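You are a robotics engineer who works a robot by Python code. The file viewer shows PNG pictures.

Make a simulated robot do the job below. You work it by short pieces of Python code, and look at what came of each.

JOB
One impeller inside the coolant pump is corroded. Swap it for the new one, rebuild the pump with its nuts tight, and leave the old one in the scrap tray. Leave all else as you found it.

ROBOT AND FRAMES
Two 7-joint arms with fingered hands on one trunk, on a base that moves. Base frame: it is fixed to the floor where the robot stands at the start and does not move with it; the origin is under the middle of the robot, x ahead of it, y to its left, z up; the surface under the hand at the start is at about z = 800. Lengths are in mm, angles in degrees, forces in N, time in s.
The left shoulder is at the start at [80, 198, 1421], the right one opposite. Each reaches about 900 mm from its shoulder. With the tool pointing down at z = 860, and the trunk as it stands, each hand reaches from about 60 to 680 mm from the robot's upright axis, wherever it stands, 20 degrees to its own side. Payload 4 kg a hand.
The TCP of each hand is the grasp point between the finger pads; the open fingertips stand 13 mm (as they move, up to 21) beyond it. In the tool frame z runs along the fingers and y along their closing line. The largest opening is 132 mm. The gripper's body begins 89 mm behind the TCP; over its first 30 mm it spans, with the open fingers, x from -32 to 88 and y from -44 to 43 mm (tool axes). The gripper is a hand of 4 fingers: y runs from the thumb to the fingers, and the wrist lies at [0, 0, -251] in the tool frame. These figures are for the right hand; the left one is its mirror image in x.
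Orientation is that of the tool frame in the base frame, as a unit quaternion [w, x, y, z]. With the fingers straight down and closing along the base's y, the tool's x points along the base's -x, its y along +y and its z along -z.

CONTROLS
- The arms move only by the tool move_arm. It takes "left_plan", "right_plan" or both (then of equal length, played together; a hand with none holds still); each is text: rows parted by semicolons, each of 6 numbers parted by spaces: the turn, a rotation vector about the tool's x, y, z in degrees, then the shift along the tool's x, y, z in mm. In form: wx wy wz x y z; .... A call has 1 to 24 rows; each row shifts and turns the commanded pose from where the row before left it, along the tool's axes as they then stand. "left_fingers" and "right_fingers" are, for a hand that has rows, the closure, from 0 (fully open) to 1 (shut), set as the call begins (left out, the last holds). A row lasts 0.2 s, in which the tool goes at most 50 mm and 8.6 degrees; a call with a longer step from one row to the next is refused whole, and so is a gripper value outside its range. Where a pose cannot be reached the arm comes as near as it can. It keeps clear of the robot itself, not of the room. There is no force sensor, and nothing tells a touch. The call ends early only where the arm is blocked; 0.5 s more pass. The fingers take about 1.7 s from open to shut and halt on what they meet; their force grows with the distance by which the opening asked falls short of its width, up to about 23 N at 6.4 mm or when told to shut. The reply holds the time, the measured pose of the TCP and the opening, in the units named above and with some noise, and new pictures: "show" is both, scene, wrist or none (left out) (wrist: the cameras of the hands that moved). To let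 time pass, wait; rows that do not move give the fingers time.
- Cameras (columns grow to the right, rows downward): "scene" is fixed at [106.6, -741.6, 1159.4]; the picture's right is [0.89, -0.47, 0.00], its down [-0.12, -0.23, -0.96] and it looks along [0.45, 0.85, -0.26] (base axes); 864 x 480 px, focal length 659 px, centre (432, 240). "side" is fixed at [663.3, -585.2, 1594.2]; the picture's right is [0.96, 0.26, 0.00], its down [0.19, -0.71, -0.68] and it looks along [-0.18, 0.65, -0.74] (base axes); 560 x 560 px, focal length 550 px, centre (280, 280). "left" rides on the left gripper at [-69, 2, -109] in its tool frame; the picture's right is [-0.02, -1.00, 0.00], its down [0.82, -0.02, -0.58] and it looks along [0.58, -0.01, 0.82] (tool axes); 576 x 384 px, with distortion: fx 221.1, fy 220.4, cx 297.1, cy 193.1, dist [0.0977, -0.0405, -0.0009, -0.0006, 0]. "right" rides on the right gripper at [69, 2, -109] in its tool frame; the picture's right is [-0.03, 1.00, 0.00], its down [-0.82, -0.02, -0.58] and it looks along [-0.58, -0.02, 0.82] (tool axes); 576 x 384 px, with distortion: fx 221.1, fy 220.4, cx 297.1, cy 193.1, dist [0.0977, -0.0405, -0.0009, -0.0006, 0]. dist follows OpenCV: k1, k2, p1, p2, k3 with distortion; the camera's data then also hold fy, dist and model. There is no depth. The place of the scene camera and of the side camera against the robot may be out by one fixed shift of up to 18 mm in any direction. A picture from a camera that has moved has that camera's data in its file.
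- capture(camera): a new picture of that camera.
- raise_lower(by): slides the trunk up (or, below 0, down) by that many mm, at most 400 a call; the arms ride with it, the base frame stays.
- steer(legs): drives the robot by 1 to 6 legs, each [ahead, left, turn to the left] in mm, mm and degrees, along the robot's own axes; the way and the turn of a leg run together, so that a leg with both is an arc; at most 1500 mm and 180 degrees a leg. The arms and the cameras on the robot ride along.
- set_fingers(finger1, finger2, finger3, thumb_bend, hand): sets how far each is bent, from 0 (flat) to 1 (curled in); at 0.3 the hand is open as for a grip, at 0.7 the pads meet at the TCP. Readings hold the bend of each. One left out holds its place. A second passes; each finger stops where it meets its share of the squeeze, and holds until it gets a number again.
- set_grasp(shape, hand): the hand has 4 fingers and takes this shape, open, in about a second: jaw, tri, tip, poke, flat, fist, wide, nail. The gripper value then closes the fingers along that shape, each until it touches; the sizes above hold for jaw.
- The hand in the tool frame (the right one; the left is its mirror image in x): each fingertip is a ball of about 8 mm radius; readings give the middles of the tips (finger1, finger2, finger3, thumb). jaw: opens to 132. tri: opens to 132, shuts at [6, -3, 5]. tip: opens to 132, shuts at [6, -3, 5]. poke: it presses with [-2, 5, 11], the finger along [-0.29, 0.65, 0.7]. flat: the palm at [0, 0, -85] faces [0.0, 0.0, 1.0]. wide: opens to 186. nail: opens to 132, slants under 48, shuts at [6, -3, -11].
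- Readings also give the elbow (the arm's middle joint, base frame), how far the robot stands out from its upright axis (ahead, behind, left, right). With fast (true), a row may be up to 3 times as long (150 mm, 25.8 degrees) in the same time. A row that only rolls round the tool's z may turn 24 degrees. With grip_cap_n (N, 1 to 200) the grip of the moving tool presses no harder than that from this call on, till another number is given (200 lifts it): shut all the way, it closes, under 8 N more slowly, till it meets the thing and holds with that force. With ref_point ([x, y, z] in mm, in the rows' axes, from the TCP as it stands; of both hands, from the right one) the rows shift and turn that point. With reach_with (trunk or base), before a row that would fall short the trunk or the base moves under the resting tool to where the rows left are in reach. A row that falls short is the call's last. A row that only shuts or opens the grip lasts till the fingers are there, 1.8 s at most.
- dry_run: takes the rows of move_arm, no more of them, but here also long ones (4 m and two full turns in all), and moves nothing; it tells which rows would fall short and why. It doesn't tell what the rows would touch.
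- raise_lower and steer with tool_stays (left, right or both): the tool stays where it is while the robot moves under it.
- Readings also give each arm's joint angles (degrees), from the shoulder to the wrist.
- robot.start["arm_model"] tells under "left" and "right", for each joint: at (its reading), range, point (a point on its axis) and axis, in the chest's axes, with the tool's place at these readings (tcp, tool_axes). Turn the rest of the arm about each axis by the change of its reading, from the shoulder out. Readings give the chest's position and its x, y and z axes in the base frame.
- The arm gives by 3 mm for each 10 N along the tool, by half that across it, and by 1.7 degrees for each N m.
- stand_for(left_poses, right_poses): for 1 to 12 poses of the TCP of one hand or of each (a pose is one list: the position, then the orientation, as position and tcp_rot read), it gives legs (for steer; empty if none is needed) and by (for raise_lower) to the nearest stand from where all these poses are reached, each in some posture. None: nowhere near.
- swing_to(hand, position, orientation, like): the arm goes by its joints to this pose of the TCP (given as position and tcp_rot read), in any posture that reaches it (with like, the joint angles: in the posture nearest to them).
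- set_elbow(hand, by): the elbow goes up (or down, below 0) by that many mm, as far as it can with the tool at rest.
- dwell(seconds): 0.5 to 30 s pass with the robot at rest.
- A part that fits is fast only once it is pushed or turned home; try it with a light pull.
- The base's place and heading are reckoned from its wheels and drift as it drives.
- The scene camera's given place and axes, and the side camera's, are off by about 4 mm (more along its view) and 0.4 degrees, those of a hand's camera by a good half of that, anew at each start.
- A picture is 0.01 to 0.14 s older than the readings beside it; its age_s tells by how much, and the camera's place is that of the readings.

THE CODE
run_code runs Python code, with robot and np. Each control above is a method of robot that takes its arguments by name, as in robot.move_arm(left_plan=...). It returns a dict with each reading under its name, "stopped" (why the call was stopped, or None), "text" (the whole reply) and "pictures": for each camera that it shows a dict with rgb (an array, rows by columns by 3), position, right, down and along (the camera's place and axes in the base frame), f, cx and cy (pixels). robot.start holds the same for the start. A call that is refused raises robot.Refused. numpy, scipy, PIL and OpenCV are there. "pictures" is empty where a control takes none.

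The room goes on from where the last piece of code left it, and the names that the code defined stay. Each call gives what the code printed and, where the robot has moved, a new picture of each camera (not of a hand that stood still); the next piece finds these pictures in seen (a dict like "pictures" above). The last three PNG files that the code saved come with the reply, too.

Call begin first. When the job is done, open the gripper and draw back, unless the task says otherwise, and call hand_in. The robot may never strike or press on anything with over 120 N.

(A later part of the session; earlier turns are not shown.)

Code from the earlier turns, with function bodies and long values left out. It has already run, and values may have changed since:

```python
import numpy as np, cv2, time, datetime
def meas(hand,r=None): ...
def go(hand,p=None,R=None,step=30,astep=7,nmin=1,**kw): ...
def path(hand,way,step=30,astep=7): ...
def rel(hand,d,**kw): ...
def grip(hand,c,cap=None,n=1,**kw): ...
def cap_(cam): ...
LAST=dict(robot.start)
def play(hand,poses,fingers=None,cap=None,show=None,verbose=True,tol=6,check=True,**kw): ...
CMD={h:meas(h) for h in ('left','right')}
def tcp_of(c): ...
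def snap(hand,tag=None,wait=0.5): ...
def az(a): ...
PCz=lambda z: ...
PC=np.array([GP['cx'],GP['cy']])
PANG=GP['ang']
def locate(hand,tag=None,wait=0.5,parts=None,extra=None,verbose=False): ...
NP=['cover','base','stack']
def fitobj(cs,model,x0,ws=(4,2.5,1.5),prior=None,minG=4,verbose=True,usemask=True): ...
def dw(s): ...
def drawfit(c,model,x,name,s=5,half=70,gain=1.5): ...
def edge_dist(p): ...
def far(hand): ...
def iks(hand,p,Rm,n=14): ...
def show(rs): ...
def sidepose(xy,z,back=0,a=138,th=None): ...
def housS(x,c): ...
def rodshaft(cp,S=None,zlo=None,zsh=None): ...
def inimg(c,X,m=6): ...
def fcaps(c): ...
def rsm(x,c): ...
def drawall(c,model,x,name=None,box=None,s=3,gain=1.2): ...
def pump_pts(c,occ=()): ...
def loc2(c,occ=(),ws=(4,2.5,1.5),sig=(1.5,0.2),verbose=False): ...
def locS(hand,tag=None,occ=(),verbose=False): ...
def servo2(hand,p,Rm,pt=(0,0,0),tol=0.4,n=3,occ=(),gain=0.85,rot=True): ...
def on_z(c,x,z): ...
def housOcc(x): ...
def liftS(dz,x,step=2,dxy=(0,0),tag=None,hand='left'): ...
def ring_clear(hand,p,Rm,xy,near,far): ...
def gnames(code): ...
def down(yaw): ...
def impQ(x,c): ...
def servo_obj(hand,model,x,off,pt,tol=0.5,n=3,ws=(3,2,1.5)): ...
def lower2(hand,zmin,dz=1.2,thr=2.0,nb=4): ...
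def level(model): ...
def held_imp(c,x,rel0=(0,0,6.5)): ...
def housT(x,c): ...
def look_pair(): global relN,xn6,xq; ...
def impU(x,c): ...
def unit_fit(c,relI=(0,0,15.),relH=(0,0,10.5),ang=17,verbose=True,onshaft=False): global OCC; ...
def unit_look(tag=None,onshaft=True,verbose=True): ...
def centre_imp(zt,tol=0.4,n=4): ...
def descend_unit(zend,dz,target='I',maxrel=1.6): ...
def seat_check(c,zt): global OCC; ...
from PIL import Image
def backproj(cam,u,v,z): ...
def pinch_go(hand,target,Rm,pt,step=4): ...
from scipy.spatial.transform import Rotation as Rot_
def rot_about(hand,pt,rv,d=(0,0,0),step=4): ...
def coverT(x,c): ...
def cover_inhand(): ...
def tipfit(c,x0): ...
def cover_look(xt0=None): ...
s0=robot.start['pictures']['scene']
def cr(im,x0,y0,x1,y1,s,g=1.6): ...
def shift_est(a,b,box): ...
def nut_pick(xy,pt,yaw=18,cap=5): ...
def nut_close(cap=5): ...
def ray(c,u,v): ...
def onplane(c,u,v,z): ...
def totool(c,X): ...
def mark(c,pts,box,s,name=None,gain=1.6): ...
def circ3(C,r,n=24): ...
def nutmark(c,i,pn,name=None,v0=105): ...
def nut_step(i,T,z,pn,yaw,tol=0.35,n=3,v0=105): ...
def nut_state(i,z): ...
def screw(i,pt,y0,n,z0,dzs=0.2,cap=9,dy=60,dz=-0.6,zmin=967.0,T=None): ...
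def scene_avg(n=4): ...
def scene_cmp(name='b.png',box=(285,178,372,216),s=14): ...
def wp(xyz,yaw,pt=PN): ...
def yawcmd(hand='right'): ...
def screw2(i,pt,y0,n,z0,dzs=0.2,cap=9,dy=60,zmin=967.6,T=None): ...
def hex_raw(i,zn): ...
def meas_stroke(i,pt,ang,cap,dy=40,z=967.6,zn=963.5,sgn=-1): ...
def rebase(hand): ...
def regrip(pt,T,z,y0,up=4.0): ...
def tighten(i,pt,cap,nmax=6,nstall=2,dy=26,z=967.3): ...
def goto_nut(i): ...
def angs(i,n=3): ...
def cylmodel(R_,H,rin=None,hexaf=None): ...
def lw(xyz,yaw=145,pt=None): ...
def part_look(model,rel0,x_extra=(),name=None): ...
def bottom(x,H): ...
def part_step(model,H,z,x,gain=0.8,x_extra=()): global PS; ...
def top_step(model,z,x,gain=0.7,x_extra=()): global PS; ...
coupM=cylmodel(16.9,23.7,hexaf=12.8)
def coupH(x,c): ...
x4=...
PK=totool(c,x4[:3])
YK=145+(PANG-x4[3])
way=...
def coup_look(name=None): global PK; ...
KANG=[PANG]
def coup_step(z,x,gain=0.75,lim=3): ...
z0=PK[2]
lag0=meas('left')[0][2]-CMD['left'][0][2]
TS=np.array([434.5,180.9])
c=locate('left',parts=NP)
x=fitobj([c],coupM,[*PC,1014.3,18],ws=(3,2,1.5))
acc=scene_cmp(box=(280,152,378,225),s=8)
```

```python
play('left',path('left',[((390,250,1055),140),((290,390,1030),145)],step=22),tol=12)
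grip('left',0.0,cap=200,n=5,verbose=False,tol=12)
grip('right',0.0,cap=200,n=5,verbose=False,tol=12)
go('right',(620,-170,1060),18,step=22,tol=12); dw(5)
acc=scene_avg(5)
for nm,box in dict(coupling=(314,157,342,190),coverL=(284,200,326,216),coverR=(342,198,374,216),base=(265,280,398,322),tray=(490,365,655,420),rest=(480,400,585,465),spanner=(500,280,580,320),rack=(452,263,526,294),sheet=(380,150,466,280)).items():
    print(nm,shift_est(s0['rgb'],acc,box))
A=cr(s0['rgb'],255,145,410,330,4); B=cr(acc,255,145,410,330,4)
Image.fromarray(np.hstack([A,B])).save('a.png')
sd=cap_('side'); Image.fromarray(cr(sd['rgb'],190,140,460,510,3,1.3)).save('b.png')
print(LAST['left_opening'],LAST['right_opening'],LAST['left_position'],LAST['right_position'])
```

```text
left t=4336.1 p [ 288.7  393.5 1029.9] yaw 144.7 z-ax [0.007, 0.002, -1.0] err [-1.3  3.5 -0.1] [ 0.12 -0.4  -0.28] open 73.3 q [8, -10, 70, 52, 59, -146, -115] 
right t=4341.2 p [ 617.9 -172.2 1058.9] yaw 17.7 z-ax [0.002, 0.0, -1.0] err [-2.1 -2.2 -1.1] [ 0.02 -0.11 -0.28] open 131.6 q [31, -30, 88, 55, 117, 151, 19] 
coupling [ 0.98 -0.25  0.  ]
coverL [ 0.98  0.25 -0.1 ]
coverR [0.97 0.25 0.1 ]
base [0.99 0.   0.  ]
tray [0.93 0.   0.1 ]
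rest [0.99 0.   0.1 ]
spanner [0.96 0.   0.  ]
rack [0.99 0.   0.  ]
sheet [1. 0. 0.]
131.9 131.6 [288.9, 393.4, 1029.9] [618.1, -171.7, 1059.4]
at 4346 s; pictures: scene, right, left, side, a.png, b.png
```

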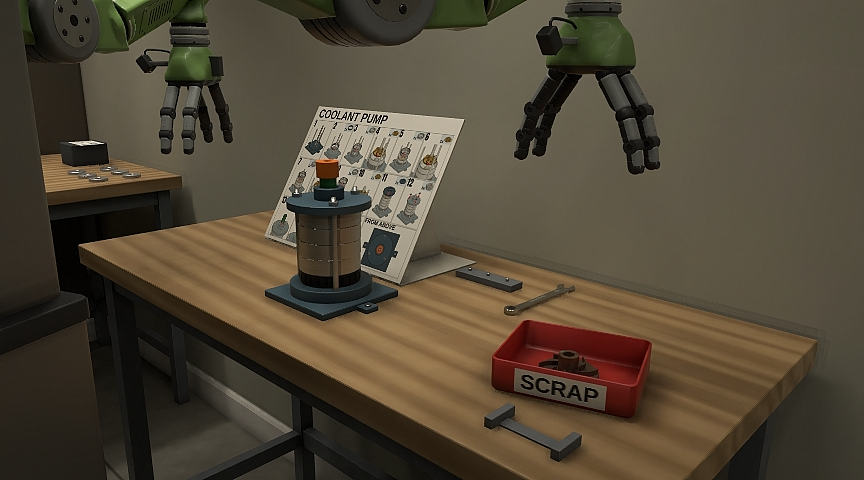

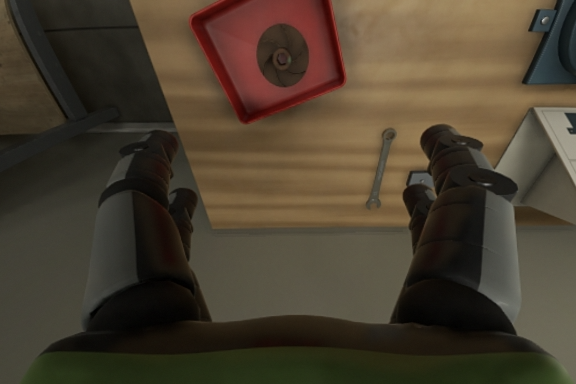

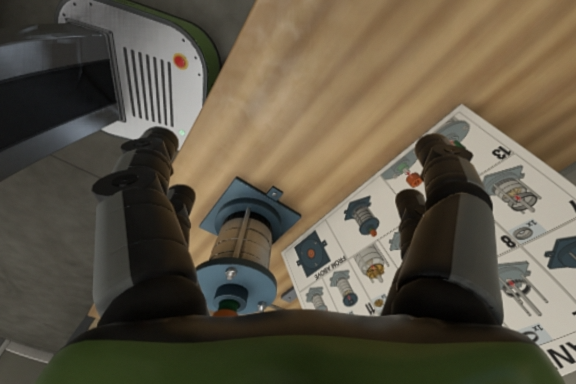

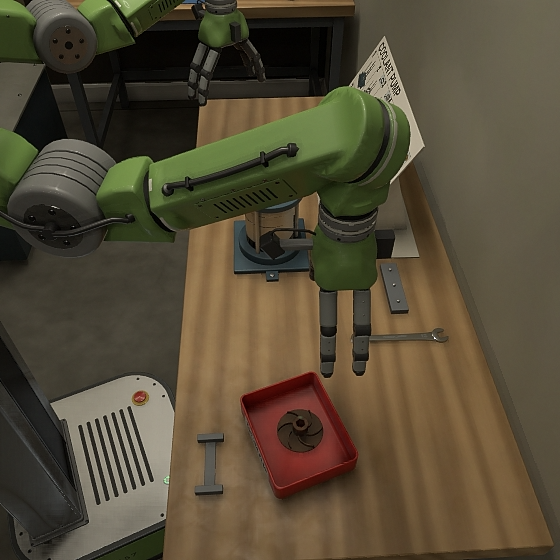

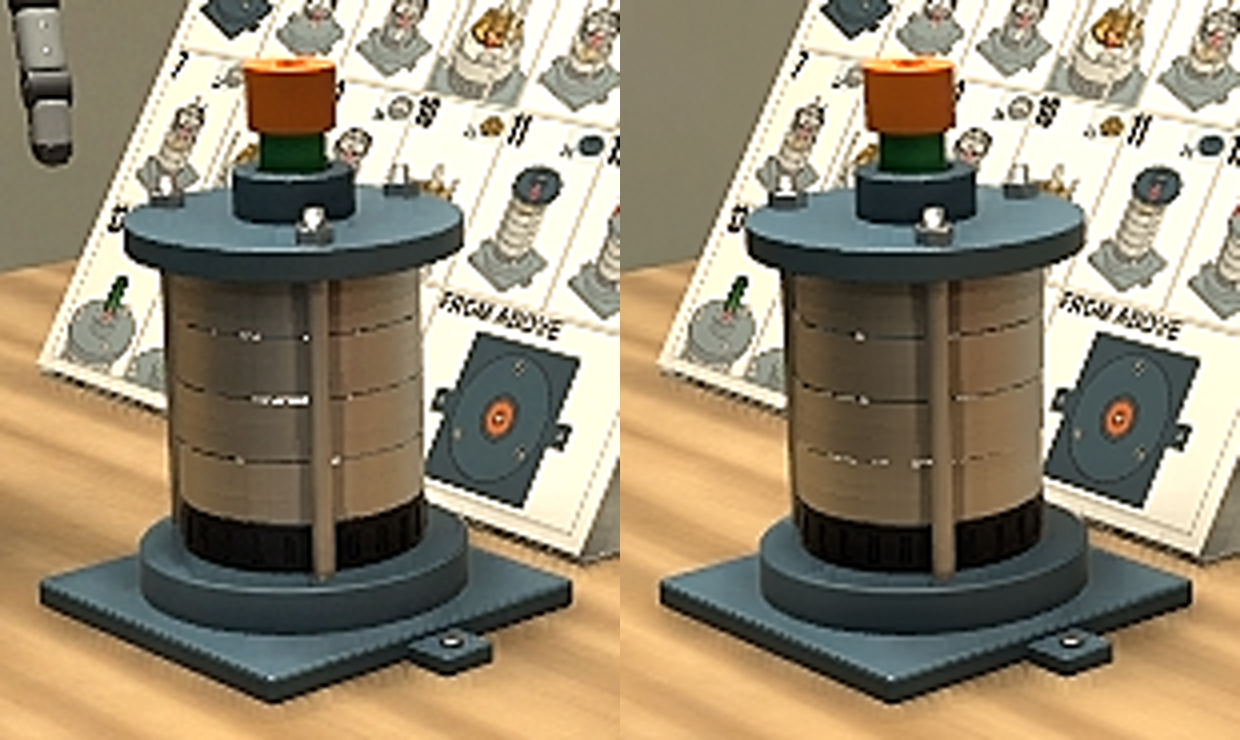

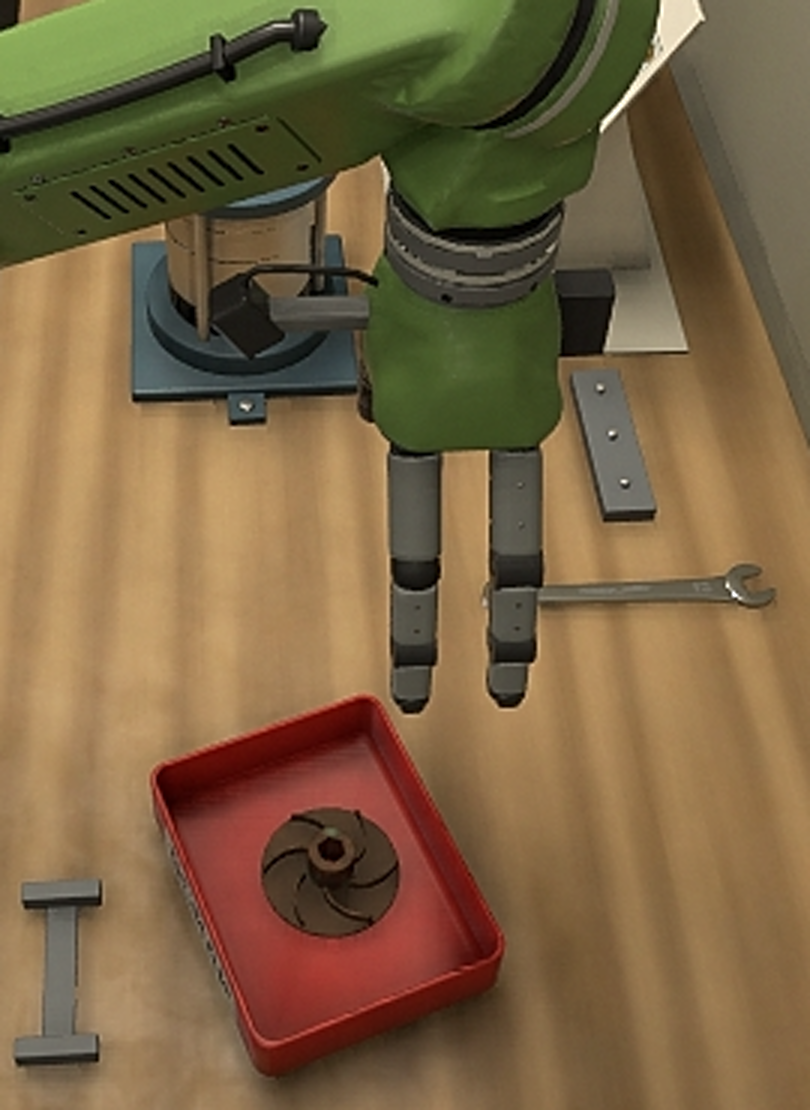

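Request:
hand_in()

```text
Handed in.
```

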